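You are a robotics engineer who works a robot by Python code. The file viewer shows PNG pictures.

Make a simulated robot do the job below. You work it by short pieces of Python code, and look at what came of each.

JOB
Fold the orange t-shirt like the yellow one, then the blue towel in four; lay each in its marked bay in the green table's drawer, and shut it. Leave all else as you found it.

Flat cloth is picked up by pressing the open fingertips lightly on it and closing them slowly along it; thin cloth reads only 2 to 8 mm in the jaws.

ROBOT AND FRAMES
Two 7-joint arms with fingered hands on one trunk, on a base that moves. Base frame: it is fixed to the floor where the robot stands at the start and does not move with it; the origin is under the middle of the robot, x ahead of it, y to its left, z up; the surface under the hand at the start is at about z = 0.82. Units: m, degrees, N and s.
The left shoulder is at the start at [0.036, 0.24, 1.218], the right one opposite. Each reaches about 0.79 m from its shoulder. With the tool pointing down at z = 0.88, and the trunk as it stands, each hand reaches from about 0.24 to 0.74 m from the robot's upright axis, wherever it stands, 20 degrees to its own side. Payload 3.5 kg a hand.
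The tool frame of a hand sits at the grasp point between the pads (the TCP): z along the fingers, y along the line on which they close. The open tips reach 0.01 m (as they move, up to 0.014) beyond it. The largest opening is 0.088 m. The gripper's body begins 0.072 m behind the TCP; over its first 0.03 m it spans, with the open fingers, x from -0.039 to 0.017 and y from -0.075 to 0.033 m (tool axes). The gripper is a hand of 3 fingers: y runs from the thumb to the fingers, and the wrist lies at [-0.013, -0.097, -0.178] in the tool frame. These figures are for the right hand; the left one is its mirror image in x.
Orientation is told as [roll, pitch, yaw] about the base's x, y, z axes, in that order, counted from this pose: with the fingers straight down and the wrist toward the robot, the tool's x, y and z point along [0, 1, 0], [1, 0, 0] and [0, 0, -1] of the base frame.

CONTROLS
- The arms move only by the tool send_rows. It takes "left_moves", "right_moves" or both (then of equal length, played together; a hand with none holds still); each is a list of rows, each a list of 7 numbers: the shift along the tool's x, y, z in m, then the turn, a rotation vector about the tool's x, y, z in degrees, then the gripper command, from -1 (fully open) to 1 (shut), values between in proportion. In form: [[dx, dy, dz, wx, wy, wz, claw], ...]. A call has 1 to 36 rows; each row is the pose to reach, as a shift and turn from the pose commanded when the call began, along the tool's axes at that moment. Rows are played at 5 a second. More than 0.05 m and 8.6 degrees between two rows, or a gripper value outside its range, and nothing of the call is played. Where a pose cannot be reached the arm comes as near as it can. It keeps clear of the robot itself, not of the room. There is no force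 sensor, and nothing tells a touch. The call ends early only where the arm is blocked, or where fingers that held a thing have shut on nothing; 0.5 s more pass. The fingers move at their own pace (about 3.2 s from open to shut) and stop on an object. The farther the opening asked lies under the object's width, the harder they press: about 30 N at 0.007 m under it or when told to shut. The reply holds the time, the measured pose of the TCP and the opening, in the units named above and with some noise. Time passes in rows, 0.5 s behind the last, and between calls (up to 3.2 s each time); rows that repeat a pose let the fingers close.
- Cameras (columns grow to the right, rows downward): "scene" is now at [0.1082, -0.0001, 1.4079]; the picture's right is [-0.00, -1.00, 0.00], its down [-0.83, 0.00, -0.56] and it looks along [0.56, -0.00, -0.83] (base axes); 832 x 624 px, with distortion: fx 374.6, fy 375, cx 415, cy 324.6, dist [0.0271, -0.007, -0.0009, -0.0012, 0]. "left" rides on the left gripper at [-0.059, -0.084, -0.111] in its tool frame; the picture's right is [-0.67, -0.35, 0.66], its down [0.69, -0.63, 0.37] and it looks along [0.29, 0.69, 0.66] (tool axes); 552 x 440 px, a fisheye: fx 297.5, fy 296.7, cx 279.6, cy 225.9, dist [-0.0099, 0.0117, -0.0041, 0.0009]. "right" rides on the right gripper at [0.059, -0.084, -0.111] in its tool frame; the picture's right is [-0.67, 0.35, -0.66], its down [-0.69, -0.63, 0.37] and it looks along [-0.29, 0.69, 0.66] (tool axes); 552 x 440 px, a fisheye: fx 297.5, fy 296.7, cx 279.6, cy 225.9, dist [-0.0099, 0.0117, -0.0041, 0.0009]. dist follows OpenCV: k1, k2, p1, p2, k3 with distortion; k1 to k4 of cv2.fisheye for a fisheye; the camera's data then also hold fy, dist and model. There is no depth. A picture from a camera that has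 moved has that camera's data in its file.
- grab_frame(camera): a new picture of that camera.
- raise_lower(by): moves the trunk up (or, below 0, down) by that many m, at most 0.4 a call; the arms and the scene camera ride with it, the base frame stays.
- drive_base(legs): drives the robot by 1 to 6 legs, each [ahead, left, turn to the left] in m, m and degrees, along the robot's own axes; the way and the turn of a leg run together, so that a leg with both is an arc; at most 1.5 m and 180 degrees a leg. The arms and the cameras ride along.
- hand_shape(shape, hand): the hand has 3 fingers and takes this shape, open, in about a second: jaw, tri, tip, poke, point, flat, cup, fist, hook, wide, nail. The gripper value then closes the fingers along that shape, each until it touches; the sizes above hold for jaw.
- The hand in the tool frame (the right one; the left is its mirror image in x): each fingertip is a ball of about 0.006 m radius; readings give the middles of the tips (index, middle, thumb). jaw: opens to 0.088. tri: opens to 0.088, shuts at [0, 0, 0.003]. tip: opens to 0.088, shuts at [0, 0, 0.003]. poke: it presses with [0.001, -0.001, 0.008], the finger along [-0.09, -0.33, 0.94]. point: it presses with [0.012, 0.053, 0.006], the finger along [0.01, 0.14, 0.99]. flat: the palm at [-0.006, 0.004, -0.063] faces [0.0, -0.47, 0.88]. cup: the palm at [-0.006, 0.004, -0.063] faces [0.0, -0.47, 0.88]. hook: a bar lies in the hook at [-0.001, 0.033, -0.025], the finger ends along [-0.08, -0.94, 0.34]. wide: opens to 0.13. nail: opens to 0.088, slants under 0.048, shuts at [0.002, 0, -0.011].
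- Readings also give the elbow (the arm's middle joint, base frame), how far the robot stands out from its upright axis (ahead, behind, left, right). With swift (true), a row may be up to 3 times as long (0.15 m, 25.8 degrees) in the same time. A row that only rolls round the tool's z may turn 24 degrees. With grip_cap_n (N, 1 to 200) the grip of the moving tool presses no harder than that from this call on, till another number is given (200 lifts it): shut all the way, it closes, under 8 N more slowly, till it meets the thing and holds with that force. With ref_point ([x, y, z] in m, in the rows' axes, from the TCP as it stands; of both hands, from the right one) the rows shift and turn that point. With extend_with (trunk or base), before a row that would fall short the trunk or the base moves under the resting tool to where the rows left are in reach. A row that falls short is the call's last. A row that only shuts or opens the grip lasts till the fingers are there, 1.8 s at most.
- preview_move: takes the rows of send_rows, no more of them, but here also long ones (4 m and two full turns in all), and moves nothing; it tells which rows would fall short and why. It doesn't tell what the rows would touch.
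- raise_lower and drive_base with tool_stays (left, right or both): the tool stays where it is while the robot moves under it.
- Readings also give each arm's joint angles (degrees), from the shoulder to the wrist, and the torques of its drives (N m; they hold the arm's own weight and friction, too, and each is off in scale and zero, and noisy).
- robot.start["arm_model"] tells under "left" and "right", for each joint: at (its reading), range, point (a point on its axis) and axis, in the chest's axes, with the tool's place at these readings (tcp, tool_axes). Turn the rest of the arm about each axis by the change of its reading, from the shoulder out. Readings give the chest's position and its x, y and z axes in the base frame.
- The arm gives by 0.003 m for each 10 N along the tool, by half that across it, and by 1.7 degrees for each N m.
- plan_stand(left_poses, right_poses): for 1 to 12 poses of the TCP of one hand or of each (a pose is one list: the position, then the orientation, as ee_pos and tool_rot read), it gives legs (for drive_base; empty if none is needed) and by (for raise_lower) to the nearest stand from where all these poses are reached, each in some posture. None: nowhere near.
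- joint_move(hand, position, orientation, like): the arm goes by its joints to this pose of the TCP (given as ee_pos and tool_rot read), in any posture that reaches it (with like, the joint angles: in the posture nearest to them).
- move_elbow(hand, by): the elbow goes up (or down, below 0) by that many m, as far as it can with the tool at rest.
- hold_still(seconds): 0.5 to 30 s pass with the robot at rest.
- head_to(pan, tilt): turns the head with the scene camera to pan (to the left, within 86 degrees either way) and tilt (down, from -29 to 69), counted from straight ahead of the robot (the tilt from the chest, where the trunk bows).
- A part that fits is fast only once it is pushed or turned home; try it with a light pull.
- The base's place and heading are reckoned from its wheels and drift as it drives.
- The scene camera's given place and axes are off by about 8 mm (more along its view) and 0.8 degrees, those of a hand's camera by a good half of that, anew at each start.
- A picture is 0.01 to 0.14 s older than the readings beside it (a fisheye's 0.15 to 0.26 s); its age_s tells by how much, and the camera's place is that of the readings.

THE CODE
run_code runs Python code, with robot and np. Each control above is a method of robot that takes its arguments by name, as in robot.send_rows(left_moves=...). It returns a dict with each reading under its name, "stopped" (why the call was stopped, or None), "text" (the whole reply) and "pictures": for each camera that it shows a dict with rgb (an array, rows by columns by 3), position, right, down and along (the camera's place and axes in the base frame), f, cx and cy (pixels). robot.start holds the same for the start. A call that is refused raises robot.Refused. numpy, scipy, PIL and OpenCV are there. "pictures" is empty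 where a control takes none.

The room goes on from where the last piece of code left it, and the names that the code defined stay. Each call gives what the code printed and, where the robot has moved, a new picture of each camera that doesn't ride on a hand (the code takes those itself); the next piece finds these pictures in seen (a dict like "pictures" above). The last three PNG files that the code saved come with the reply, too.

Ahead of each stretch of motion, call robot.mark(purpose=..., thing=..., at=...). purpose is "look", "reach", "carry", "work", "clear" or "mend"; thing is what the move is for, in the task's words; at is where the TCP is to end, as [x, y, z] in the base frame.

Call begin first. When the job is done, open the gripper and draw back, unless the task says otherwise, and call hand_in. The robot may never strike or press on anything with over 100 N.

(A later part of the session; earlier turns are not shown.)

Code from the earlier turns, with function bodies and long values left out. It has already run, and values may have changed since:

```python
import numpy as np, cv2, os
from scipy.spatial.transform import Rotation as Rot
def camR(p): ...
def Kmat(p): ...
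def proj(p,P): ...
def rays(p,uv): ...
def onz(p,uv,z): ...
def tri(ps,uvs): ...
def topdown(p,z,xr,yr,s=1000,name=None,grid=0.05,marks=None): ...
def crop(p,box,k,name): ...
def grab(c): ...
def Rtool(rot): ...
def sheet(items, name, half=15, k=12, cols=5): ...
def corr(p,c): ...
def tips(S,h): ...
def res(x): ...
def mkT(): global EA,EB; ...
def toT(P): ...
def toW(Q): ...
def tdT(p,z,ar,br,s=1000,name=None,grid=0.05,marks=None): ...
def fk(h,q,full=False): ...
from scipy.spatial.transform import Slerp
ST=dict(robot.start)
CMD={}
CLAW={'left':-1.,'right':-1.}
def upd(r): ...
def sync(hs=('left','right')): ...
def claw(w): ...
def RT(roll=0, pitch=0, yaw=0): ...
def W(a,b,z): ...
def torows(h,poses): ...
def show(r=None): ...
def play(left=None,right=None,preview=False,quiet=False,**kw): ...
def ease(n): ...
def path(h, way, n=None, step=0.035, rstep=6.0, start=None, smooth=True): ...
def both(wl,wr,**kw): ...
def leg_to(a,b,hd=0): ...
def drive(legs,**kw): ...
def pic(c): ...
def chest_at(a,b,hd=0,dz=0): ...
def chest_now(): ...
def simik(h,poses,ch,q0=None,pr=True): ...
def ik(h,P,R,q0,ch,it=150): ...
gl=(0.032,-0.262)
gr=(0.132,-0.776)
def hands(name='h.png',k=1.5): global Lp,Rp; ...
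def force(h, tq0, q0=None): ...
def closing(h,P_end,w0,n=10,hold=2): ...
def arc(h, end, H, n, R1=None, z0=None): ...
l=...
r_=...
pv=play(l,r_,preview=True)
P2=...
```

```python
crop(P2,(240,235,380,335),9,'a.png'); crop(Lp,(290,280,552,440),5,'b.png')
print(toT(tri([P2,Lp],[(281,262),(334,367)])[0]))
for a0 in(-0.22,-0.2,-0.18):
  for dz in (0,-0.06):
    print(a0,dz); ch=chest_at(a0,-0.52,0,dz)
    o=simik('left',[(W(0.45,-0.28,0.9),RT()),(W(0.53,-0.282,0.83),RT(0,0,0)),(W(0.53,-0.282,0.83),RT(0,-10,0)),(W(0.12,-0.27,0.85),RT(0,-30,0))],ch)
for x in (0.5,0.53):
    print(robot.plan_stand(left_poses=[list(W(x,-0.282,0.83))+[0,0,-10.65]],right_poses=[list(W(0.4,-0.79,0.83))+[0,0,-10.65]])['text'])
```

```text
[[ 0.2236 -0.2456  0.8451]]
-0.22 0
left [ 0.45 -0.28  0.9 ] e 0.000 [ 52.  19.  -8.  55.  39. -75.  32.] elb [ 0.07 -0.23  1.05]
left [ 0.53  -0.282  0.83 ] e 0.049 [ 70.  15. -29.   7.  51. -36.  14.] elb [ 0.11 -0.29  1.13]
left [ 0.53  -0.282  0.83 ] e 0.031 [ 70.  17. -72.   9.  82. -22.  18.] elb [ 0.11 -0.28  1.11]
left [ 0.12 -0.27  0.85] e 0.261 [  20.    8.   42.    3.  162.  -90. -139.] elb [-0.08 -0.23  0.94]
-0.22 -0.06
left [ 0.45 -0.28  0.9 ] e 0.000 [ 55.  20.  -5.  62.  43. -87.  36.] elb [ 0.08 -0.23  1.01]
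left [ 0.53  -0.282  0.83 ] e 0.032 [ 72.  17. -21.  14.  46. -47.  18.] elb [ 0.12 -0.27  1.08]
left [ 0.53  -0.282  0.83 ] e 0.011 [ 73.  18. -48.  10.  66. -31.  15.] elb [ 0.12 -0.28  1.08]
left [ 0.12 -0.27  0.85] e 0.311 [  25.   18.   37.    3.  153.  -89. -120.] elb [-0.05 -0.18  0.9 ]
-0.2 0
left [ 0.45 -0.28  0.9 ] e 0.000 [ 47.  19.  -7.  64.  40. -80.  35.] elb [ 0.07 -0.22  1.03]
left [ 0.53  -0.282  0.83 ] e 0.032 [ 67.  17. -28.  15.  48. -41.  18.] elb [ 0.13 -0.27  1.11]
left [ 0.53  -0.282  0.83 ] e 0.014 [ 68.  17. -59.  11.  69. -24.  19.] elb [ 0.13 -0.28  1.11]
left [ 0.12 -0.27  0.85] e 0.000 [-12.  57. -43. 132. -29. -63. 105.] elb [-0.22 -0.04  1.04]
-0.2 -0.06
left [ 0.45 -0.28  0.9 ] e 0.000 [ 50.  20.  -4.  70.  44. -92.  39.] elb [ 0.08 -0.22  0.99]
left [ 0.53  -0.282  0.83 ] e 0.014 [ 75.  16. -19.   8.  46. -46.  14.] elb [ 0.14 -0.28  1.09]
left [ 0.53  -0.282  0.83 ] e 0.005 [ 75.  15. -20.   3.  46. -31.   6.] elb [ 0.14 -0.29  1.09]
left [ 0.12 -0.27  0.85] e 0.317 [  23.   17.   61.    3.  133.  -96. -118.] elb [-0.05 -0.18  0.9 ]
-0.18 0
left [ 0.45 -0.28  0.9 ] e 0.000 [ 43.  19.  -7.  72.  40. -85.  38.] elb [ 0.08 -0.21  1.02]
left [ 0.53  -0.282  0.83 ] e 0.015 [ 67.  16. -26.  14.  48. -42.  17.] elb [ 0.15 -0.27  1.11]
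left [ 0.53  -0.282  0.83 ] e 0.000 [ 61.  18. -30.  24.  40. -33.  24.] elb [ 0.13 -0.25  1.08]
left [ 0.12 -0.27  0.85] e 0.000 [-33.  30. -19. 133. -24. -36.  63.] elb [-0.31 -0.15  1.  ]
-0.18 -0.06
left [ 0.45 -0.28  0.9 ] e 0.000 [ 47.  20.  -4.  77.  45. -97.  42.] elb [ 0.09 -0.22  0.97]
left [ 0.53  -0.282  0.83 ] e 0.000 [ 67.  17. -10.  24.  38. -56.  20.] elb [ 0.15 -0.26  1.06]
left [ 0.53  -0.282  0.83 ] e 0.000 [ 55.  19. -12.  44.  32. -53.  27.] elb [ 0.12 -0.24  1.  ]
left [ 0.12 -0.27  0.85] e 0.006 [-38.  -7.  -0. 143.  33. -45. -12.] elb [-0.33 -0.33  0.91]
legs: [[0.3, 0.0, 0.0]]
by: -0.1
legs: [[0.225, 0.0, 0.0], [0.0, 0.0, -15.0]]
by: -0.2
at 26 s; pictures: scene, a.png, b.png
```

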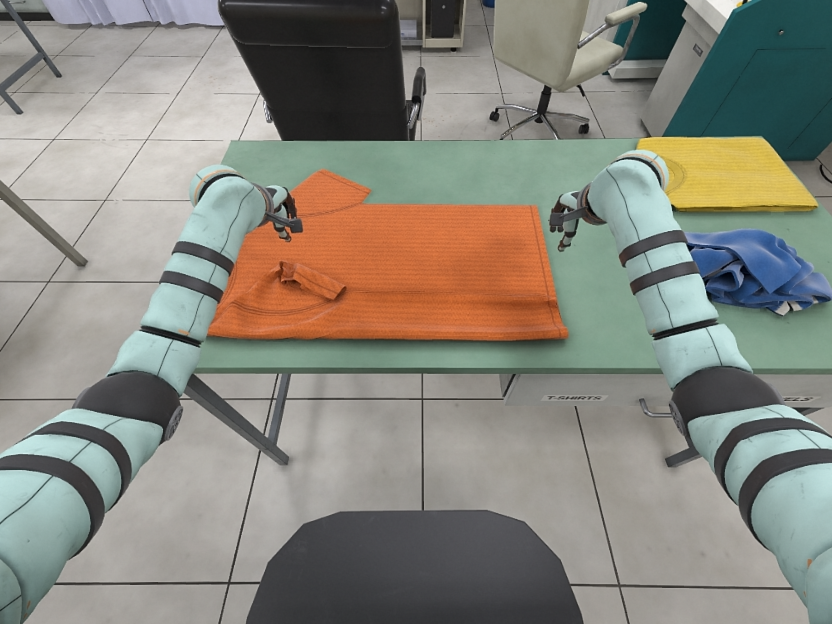

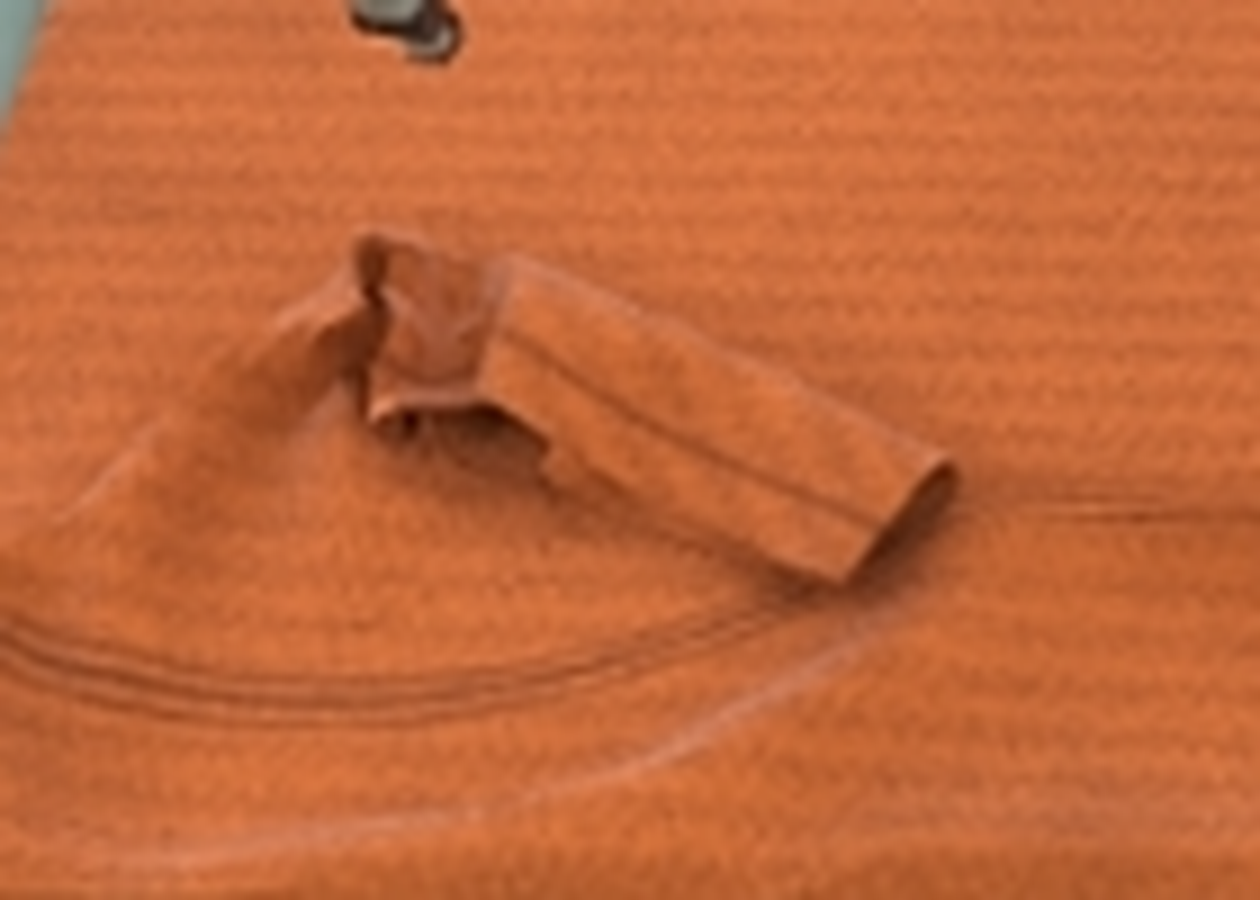

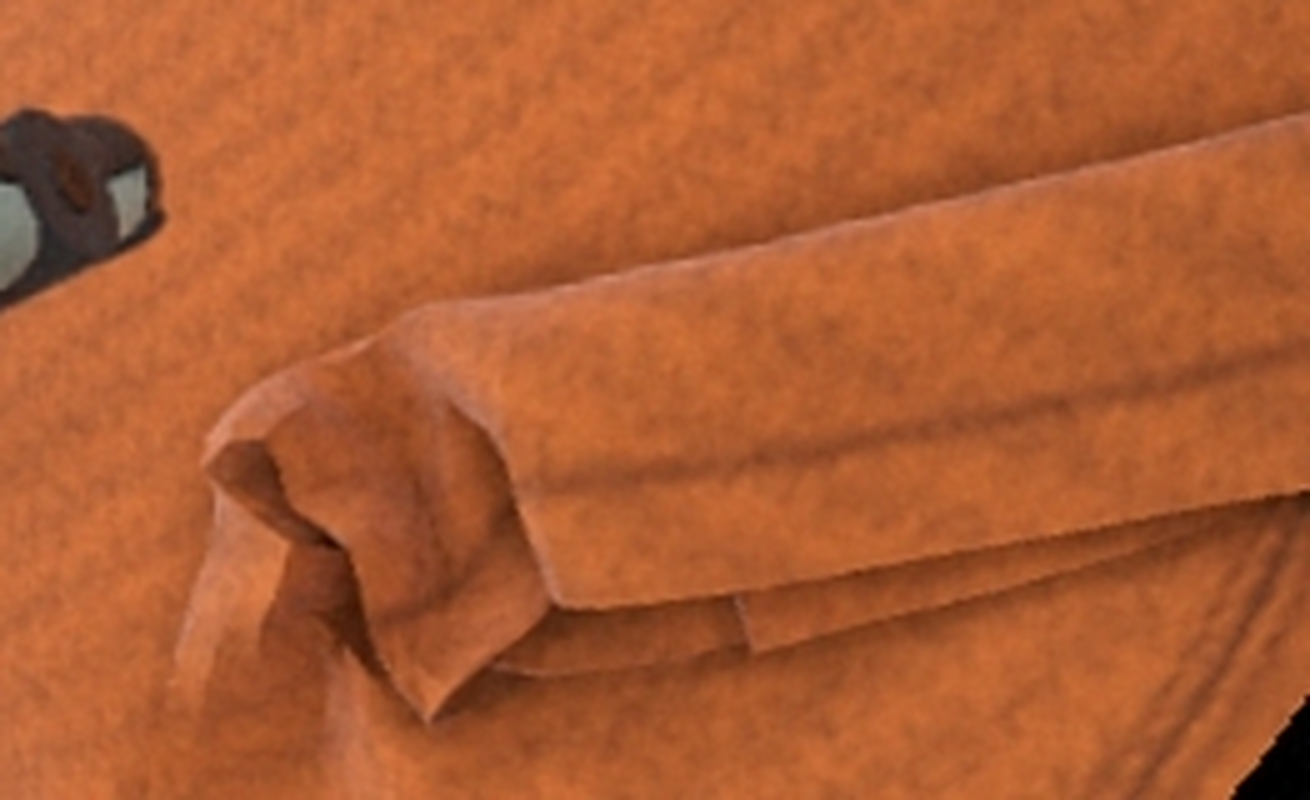

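```python
for s,l_ in [((281.2,281.2),(375.1,423.5)),((292.6,278.2),(400.1,400.5)),((300,286),(440,409)),((296.5,263.5),(377,341))]:
    X,e=tri([P2,Lp],[s,l_]); print(toT(X)[0],e)
tdT(Lp,0.824,(0.05,0.35),(-0.45,-0.1),2500,'b.png')
l=path('left',[(W(0.165,-0.262,0.875),RT(0,-20,0),claw(0.012)),(W(0.145,-0.258,0.846),RT(0,-22,0),claw(0.0)),(W(0.158,-0.26,0.8365),)],step=0.018)
l+=path('left',[(W(0.20,-0.266,0.838),),(W(0.24,-0.272,0.841),RT(0,-18,0)),(W(0.285,-0.278,0.837),RT(0,-15,0)),(W(0.293,-0.279,0.86),),(W(0.27,-0.28,0.90),RT(0,-10,0))],step=0.014,start=l[-1])
print(len(l)); pv=play(l,preview=True)
```

```text
[ 0.1747 -0.2551  0.8424] [0.00033891472030223084, 0.00033891472030229367]
[ 0.1786 -0.2777  0.8468] [0.0006490694715634705, 0.0006490694715634147]
[ 0.1619 -0.2943  0.8429] [0.0003834578497530789, 0.0003834578497531937]
[ 0.2234 -0.2777  0.8403] [0.001153066467776736, 0.001153066467776686]
23
every row is in reach
at 26 s; pictures: scene, b.png
```

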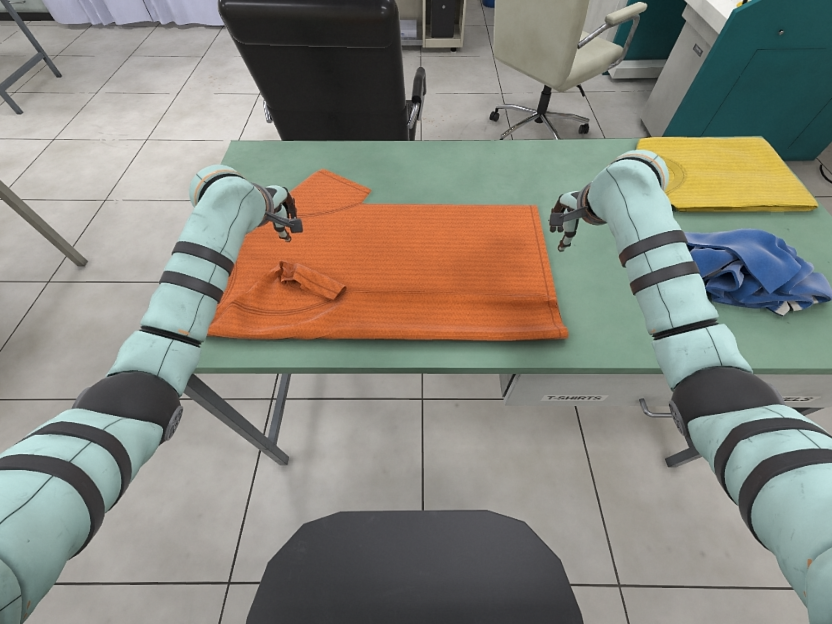

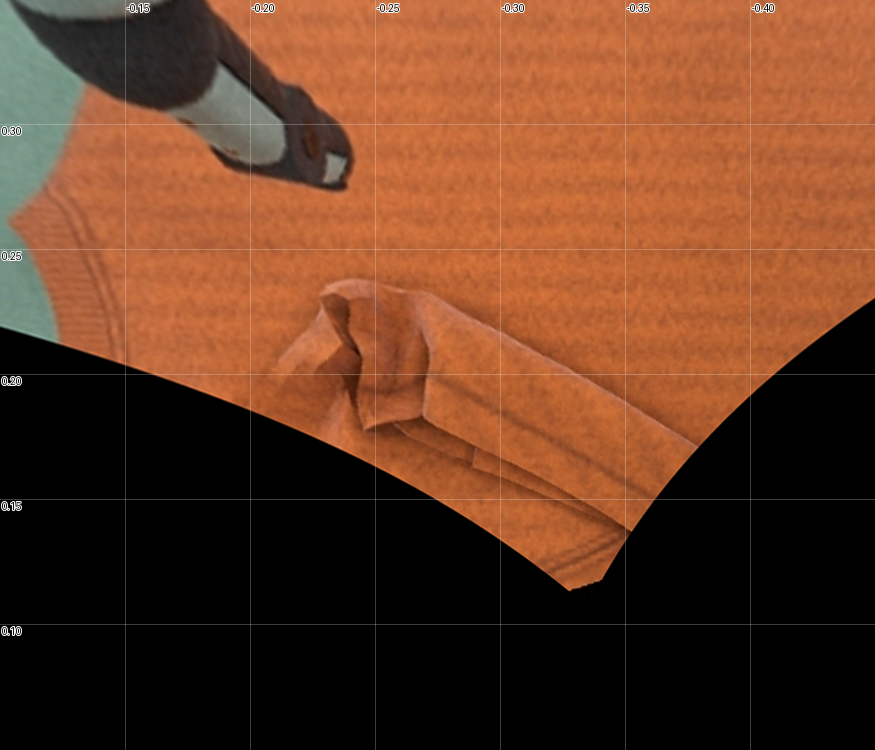

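```python
l=path('left',[(W(0.16,-0.262,0.878),RT(0,-20,0),claw(0.012)),(W(0.135,-0.258,0.85),RT(0,-22,0),claw(0.0)),(W(0.148,-0.26,0.838),)],step=0.018)
l+=path('left',[(W(0.185,-0.265,0.838),),(W(0.225,-0.271,0.847),RT(0,-18,0)),(W(0.26,-0.276,0.843),),(W(0.29,-0.279,0.839),RT(0,-15,0)),(W(0.297,-0.279,0.86),),(W(0.275,-0.28,0.90),RT(0,-10,0),claw(0.012))],step=0.014,start=l[-1])
pv=play(l,preview=True)
if 'every row' in pv['text']:
    robot.mark(purpose='mend',thing='orange t-shirt sleeve',at=W(0.29,-0.279,0.839).tolist())
    r=play(l)
    P2=pic('scene'); tdT(P2,0.823,(-0.1,0.65),(-1.0,0.05),1200,'a.png'); hands()
```

```text
every row is in reach
left T [ 0.2743 -0.2807  0.9014] err [-0.0008 -0.0006  0.0014] w 0.0115 q [51.0, 20.0, -12.0, 55.0, 33.0, -60.6, 31.3] tq [14.05, 3.55, 2.42, 4.78, -0.04, 0.31, -0.02] elbowT [-0.138 -0.222  1.049]
right T [ 0.2094 -0.7855  0.9211] err [-0.0007 -0.0004  0.0011] w 0.035 q [43.1, 24.5, -7.1, 74.6, 46.5, -87.8, 39.0] tq [10.51, 5.29, 2.93, 5.32, -0.09, 0.22, 0.03] elbowT [-0.164 -0.849  1.027]
t 31.3 base T [-0.4219 -0.5216] 0.3 chest [-0.0094, 0.2119, 1.2193] [-0.295, 0.16] stopped None
at 31 s; pictures: scene, a.png, h.png
```

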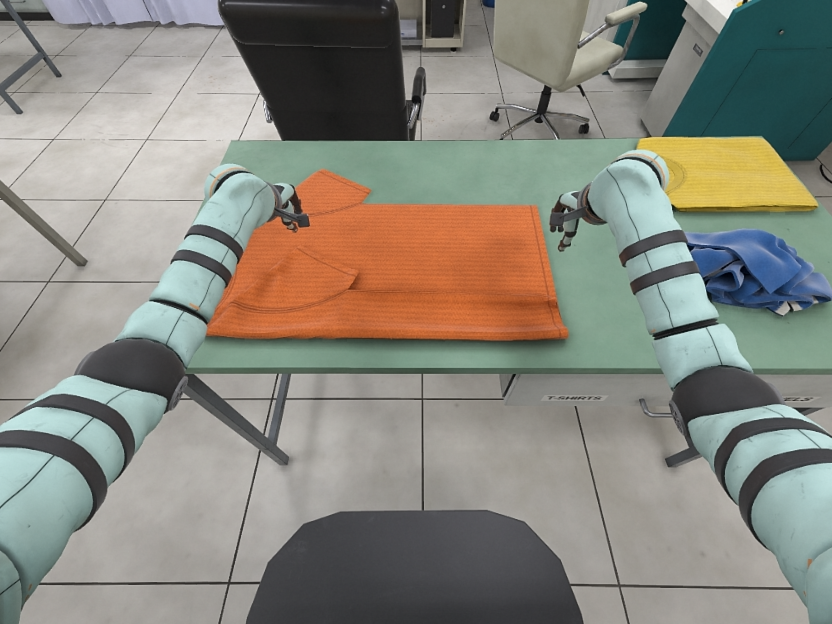

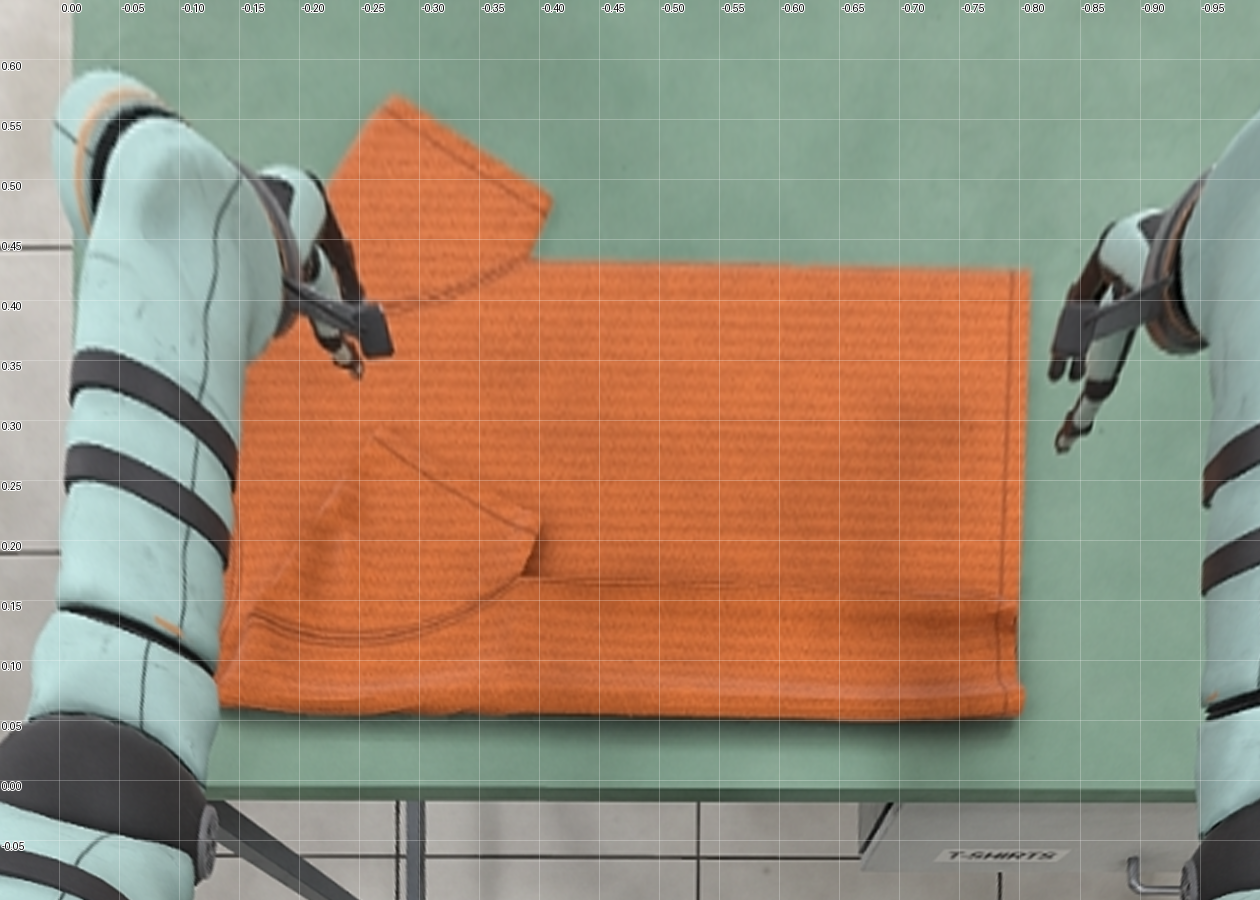

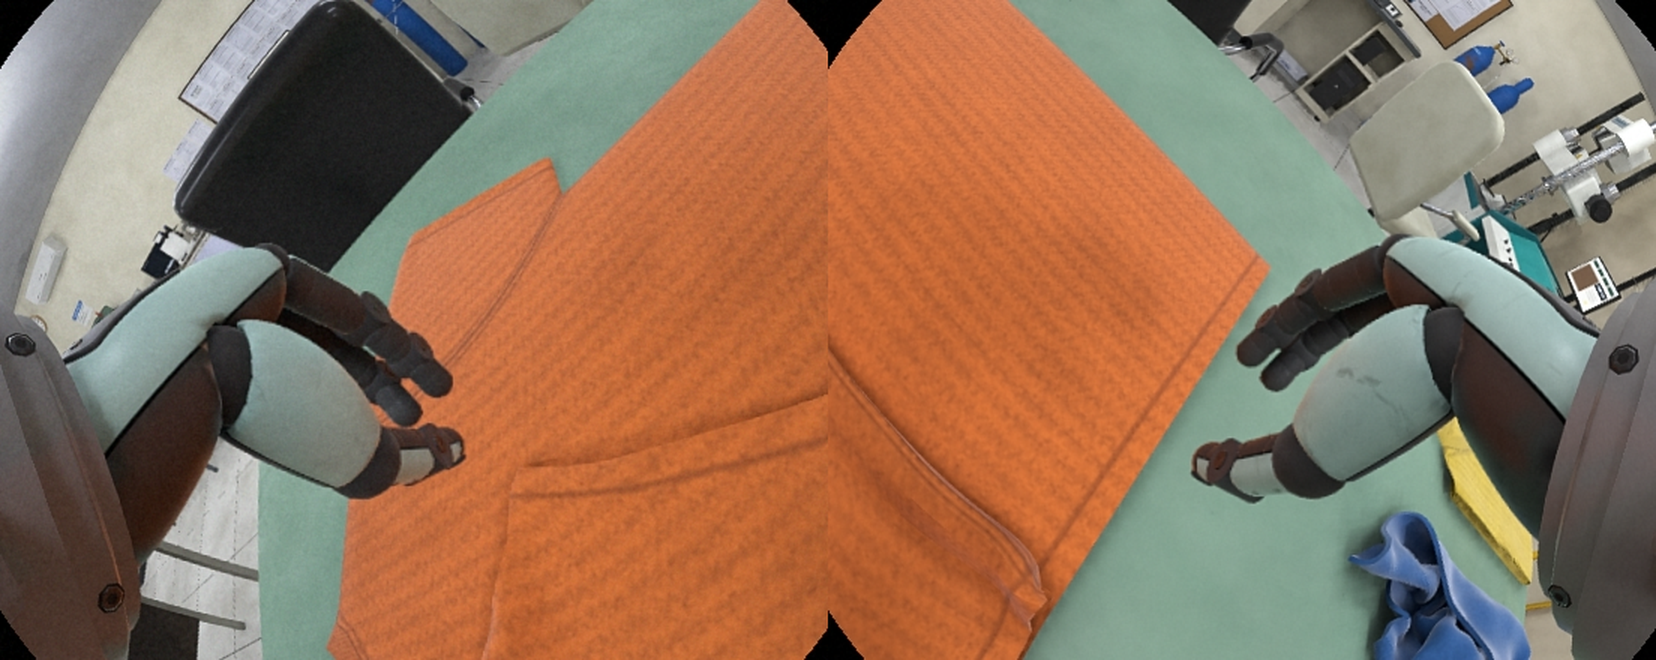

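```python
robot.mark(purpose='reach',thing='orange t-shirt',at=W(0.535,-0.281,0.90).tolist())
r=drive([leg_to(-0.16,-0.522,0.4)])
P2=pic('scene'); tdT(P2,0.82,(-0.1,0.75),(-1.0,0.05),1200,'a.png'); hands()
tdT(Lp,0.82,(0.4,0.68),(-0.45,-0.1),2500,'b.png',marks=[toT(t)[0] for t in tips(ST,'left')])
```

```text
left T [ 0.5373 -0.2822  0.9003] err [0. 0. 0.] w 0.0138 q [51.1, 19.9, -12.0, 54.8, 33.1, -60.5, 31.2] tq [13.28, 4.41, 2.55, 5.03, -0.16, 0.2, 0.05] elbowT [ 0.124 -0.224  1.049]
right T [ 0.4728 -0.7865  0.9204] err [0. 0. 0.] w 0.035 q [43.2, 24.5, -7.1, 74.5, 46.5, -87.8, 39.0] tq [9.79, 5.52, 3.12, 5.35, -0.06, 0.14, 0.07] elbowT [ 0.098 -0.851  1.027]
t 33.7 base T [-0.1596 -0.5225] 0.2 chest [0.249, 0.1616, 1.2193] [-0.295, 0.16] stopped None
at 34 s; pictures: scene, a.png, h.png, b.png
```

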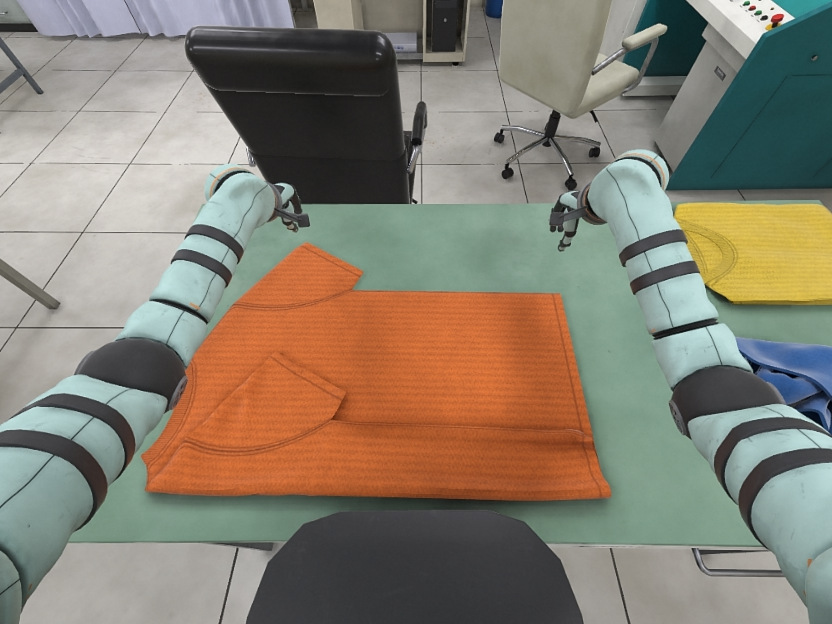

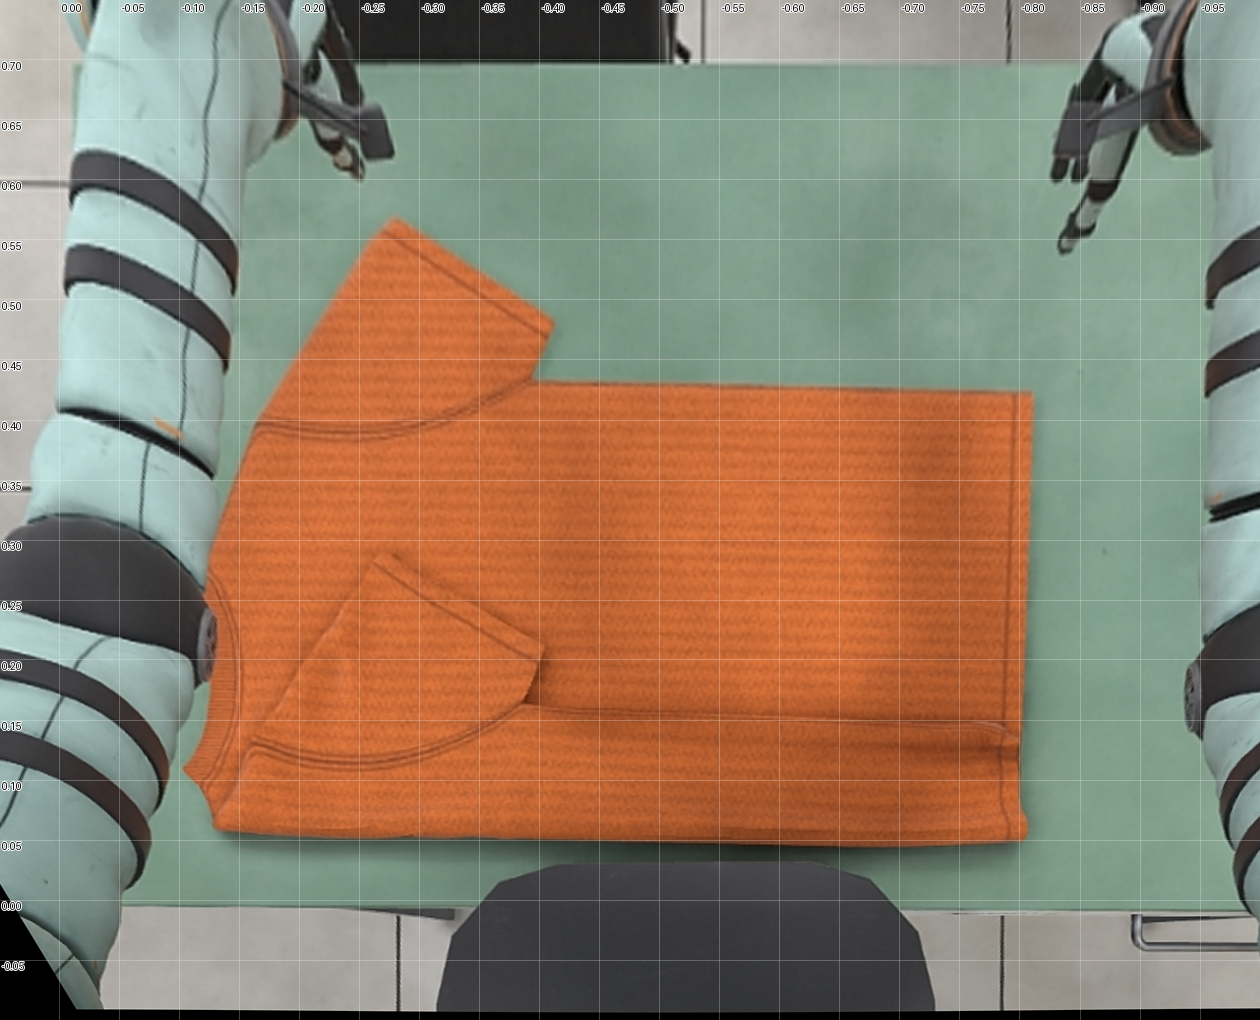

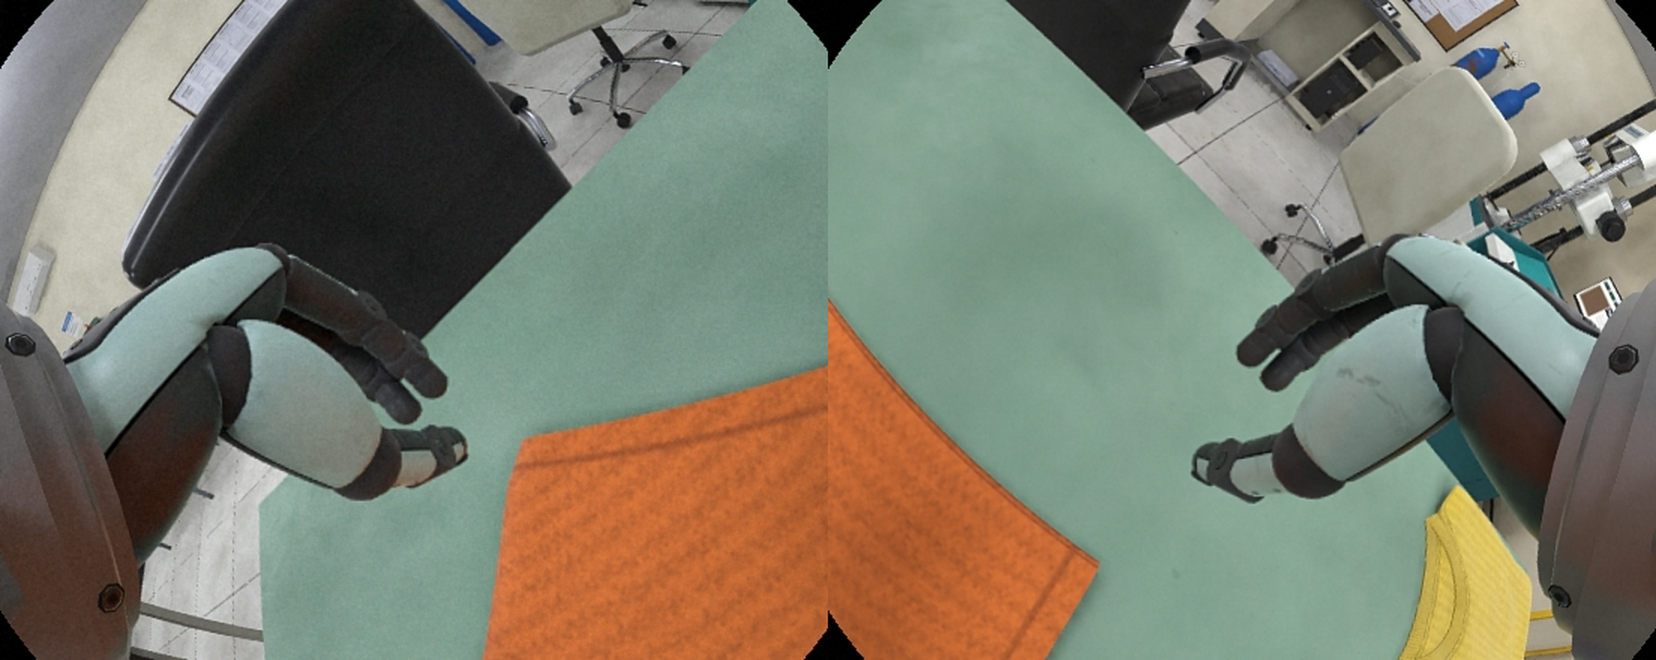

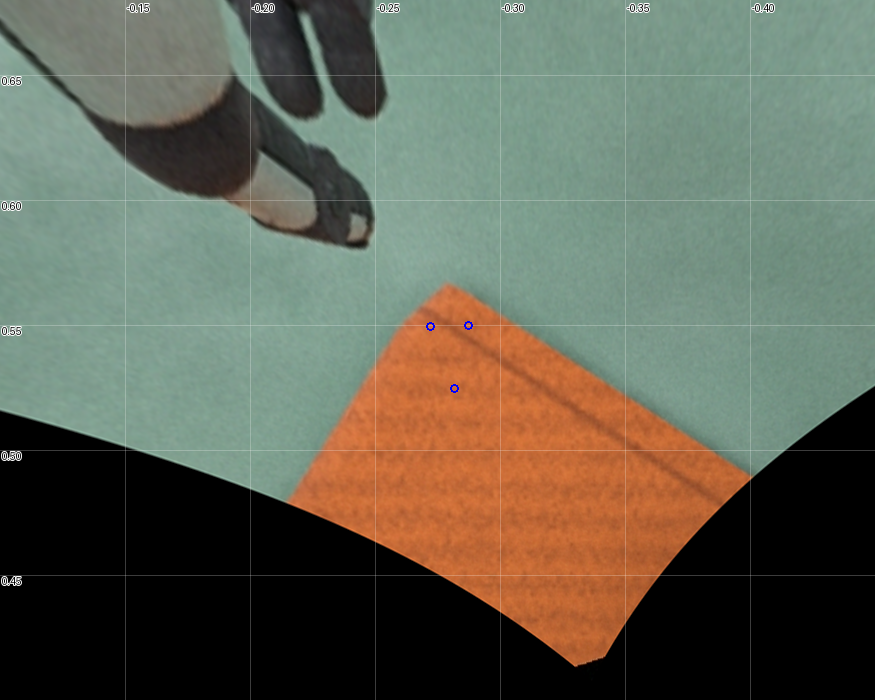

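```python
gl=(0.526,-0.282); gr=(0.393,-0.789)
l,r_=both([(W(gl[0],gl[1],0.85),RT(),claw(0.036)),(W(*gl,0.838),)],[(W(gr[0]+0.005,gr[1],0.855),RT(),claw(0.034)),(W(*gr,0.838),)],step=0.018)
l+=path('left',[(W(*gl,0.8265),)],n=3,start=l[-1]); r_+=path('right',[(W(*gr,0.8265),)],n=3,start=r_[-1])
pv=play(l,r_,preview=True)
if 'every row' in pv['text']:
    robot.mark(purpose='reach',thing='orange t-shirt',at=W(*gl,0.83).tolist())
    r=play(l,r_); hands('h1.png')
    if all(0.0015<ST[h+'_ee_pos'][2]-CMD[h][0][2]<0.007 for h in CMD):
        robot.mark(purpose='work',thing='orange t-shirt',at=W(gl[0]-0.018,gl[1],0.83).tolist())
        r=play(closing('left',W(gl[0]-0.017,gl[1],0.8265),0.036,n=9),closing('right',W(gr[0]-0.016,gr[1],0.8265),0.034,n=9)); hands('h2.png')
```

```text
every row is in reach
left T [ 0.5253 -0.2821  0.8313] err [-0.0007  0.0001  0.0048] w 0.0327 q [59.5, 16.1, -13.3, 27.7, 36.5, -51.0, 21.0] tq [10.69, 2.44, 0.84, 2.11, -0.03, -0.4, -0.05] elbowT [ 0.149 -0.256  1.081]
right T [ 0.3915 -0.789   0.8314] err [-0.0015  0.0002  0.0049] w 0.035 q [25.1, 23.9, -9.5, 87.1, 39.8, -79.7, 39.3] tq [4.82, 3.77, 1.4, 1.82, 0.07, -0.38, -0.05] elbowT [ 0.016 -0.866  0.97 ]
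t 36.2 base T [-0.1598 -0.5224] 0.2 chest [0.2444, 0.1625, 1.2195] [-0.295, 0.16] stopped None
left T [ 0.5083 -0.2831  0.8307] err [-0.0009 -0.001   0.0042] w 0.0028 q [52.1, 17.3, -12.6, 42.3, 35.7, -58.8, 26.9] tq [9.64, 3.0, 1.07, 2.74, -0.05, -0.48, -0.04] elbowT [ 0.126 -0.239  1.05 ]
right T [ 0.376  -0.7893  0.8311] err [-0.001  -0.0001  0.0046] w 0.0044 q [22.1, 24.1, -9.2, 91.4, 39.7, -80.8, 40.3] tq [4.04, 3.54, 1.05, 2.39, 0.27, -0.51, -0.09] elbowT [ 0.001 -0.87   0.964]
t 38.9 base T [-0.1598 -0.5224] 0.2 chest [0.245, 0.1621, 1.2194] [-0.295, 0.16] stopped None
at 39 s; pictures: scene, h1.png, h2.png
```

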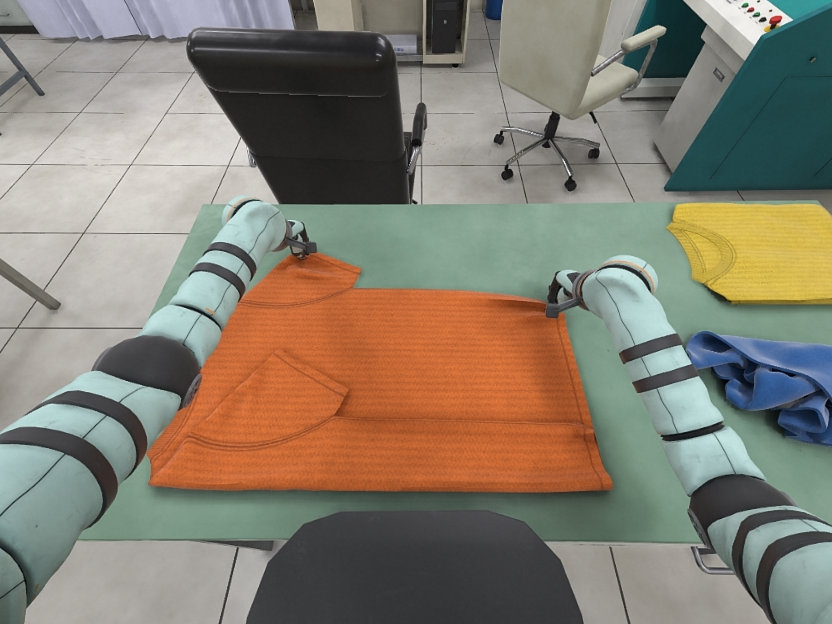

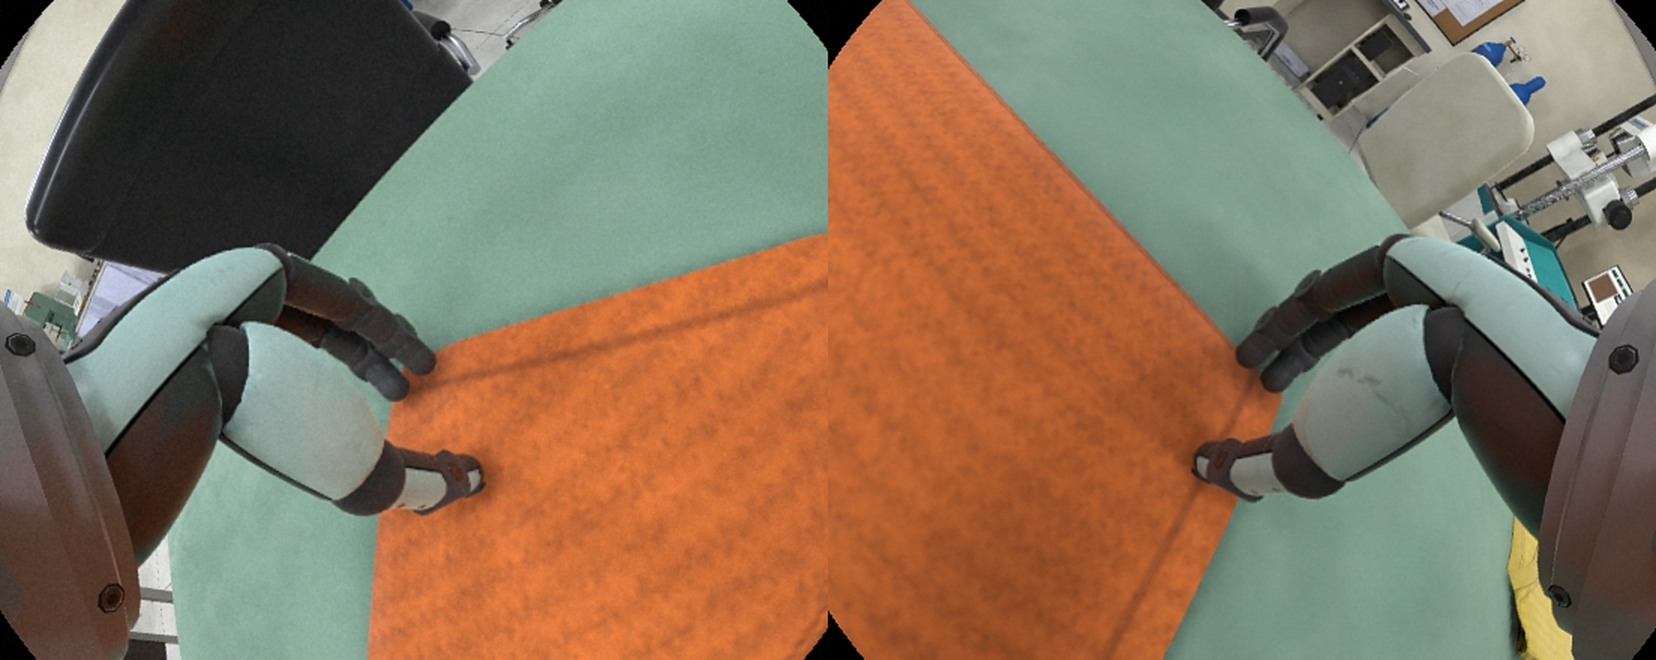

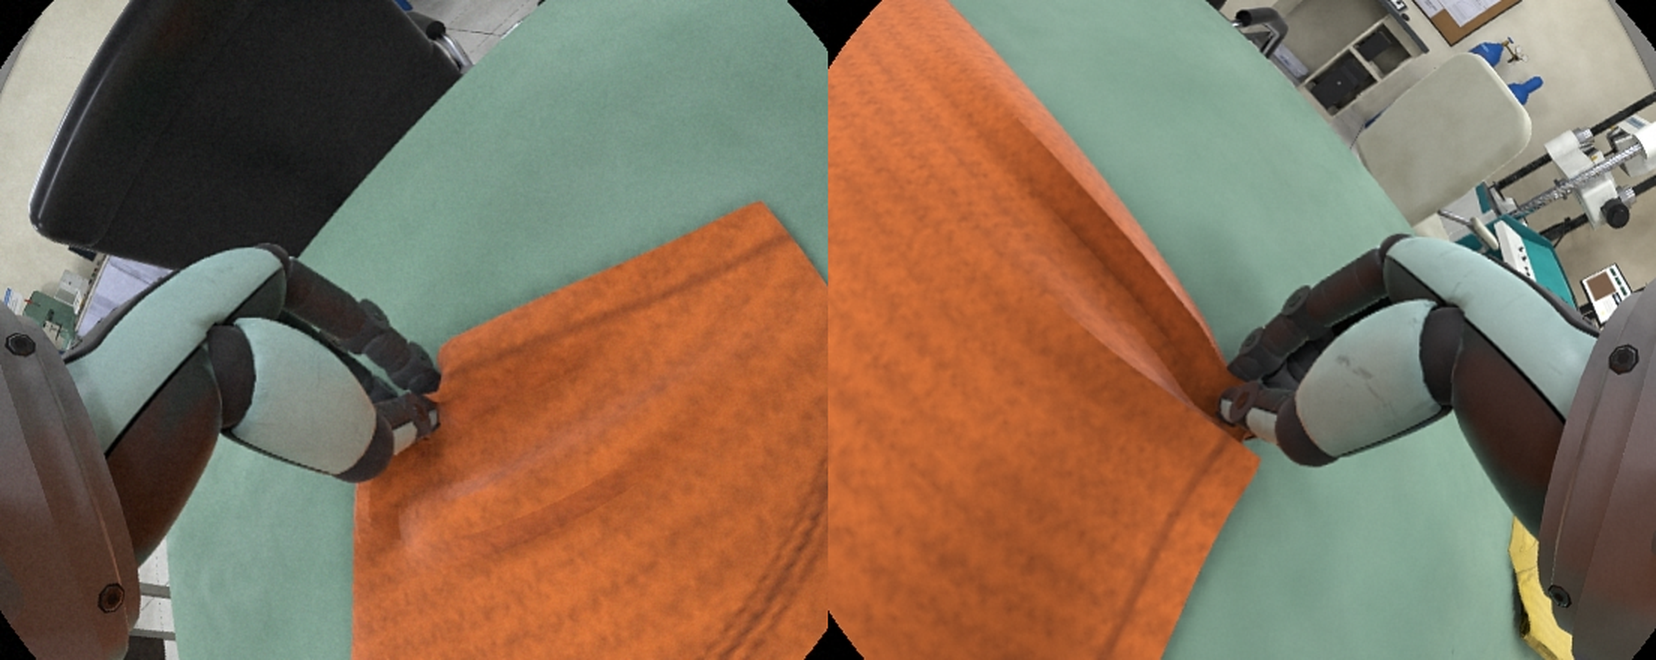

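```python
P2=pic('scene'); tdT(P2,0.823,(-0.05,0.65),(-1.0,0.05),1200,'b.png')
l=arc('left',(0.186,-0.279,0.853),0.135,20,RT(0,-25,0)); r_=arc('right',(0.298,-0.787,0.844),0.05,20,RT(0,-30,0))
pv=play(l,r_,preview=True)
o=simik('left',l[3::4],chest_now())
if 'every row' in pv['text']:
    robot.mark(purpose='work',thing='orange t-shirt',at=l[-1][0].tolist())
    r=play(l,r_)
    P2=pic('scene'); tdT(P2,0.823,(-0.05,0.65),(-1.0,0.05),1200,'a.png'); hands()
```

```text
every row is in reach
left [ 0.494 -0.282  0.885] e 0.000 [ 46.  20. -10.  63.  37. -72.  34.] elb [ 0.1  -0.22  1.03]
left [ 0.42  -0.281  0.948] e 0.000 [ 32.  21.  -6.  97.  40. -91.  44.] elb [ 0.05 -0.19  0.99]
left [ 0.301 -0.28   0.958] e 0.000 [ 11.  21.  -6. 128.  37. -96.  49.] elb [-0.06 -0.18  0.94]
left [ 0.214 -0.279  0.907] e 0.000 [-12.  23. -12. 137.  18. -71.  44.] elb [-0.19 -0.17  0.94]
left [ 0.186 -0.279  0.853] e 0.000 [-23.  22. -15. 131.   1. -48.  42.] elb [-0.25 -0.18  0.96]
left T [ 0.1842 -0.2791  0.8534] err [-0.0017  0.0003  0.0004] w 0.0002 q [-23.0, 23.1, -15.2, 131.5, 0.5, -47.7, 42.9] tq [0.1, 2.17, 1.57, 5.51, -0.2, 0.2, 0.03] elbowT [-0.252 -0.176  0.959]
right T [ 0.2962 -0.7876  0.8447] err [-0.0019 -0.0003  0.0007] w 0.0005 q [-6.4, 21.4, -9.7, 113.5, 4.3, -41.1, 38.2] tq [3.1, 3.6, 2.47, 5.9, -0.14, 0.26, 0.0] elbowT [-0.155 -0.868  0.936]
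t 47.8 base T [-0.1598 -0.5224] 0.2 chest [0.2439, 0.1626, 1.2194] [-0.295, 0.16] stopped None
at 48 s; pictures: scene, b.png, a.png, h.png
```

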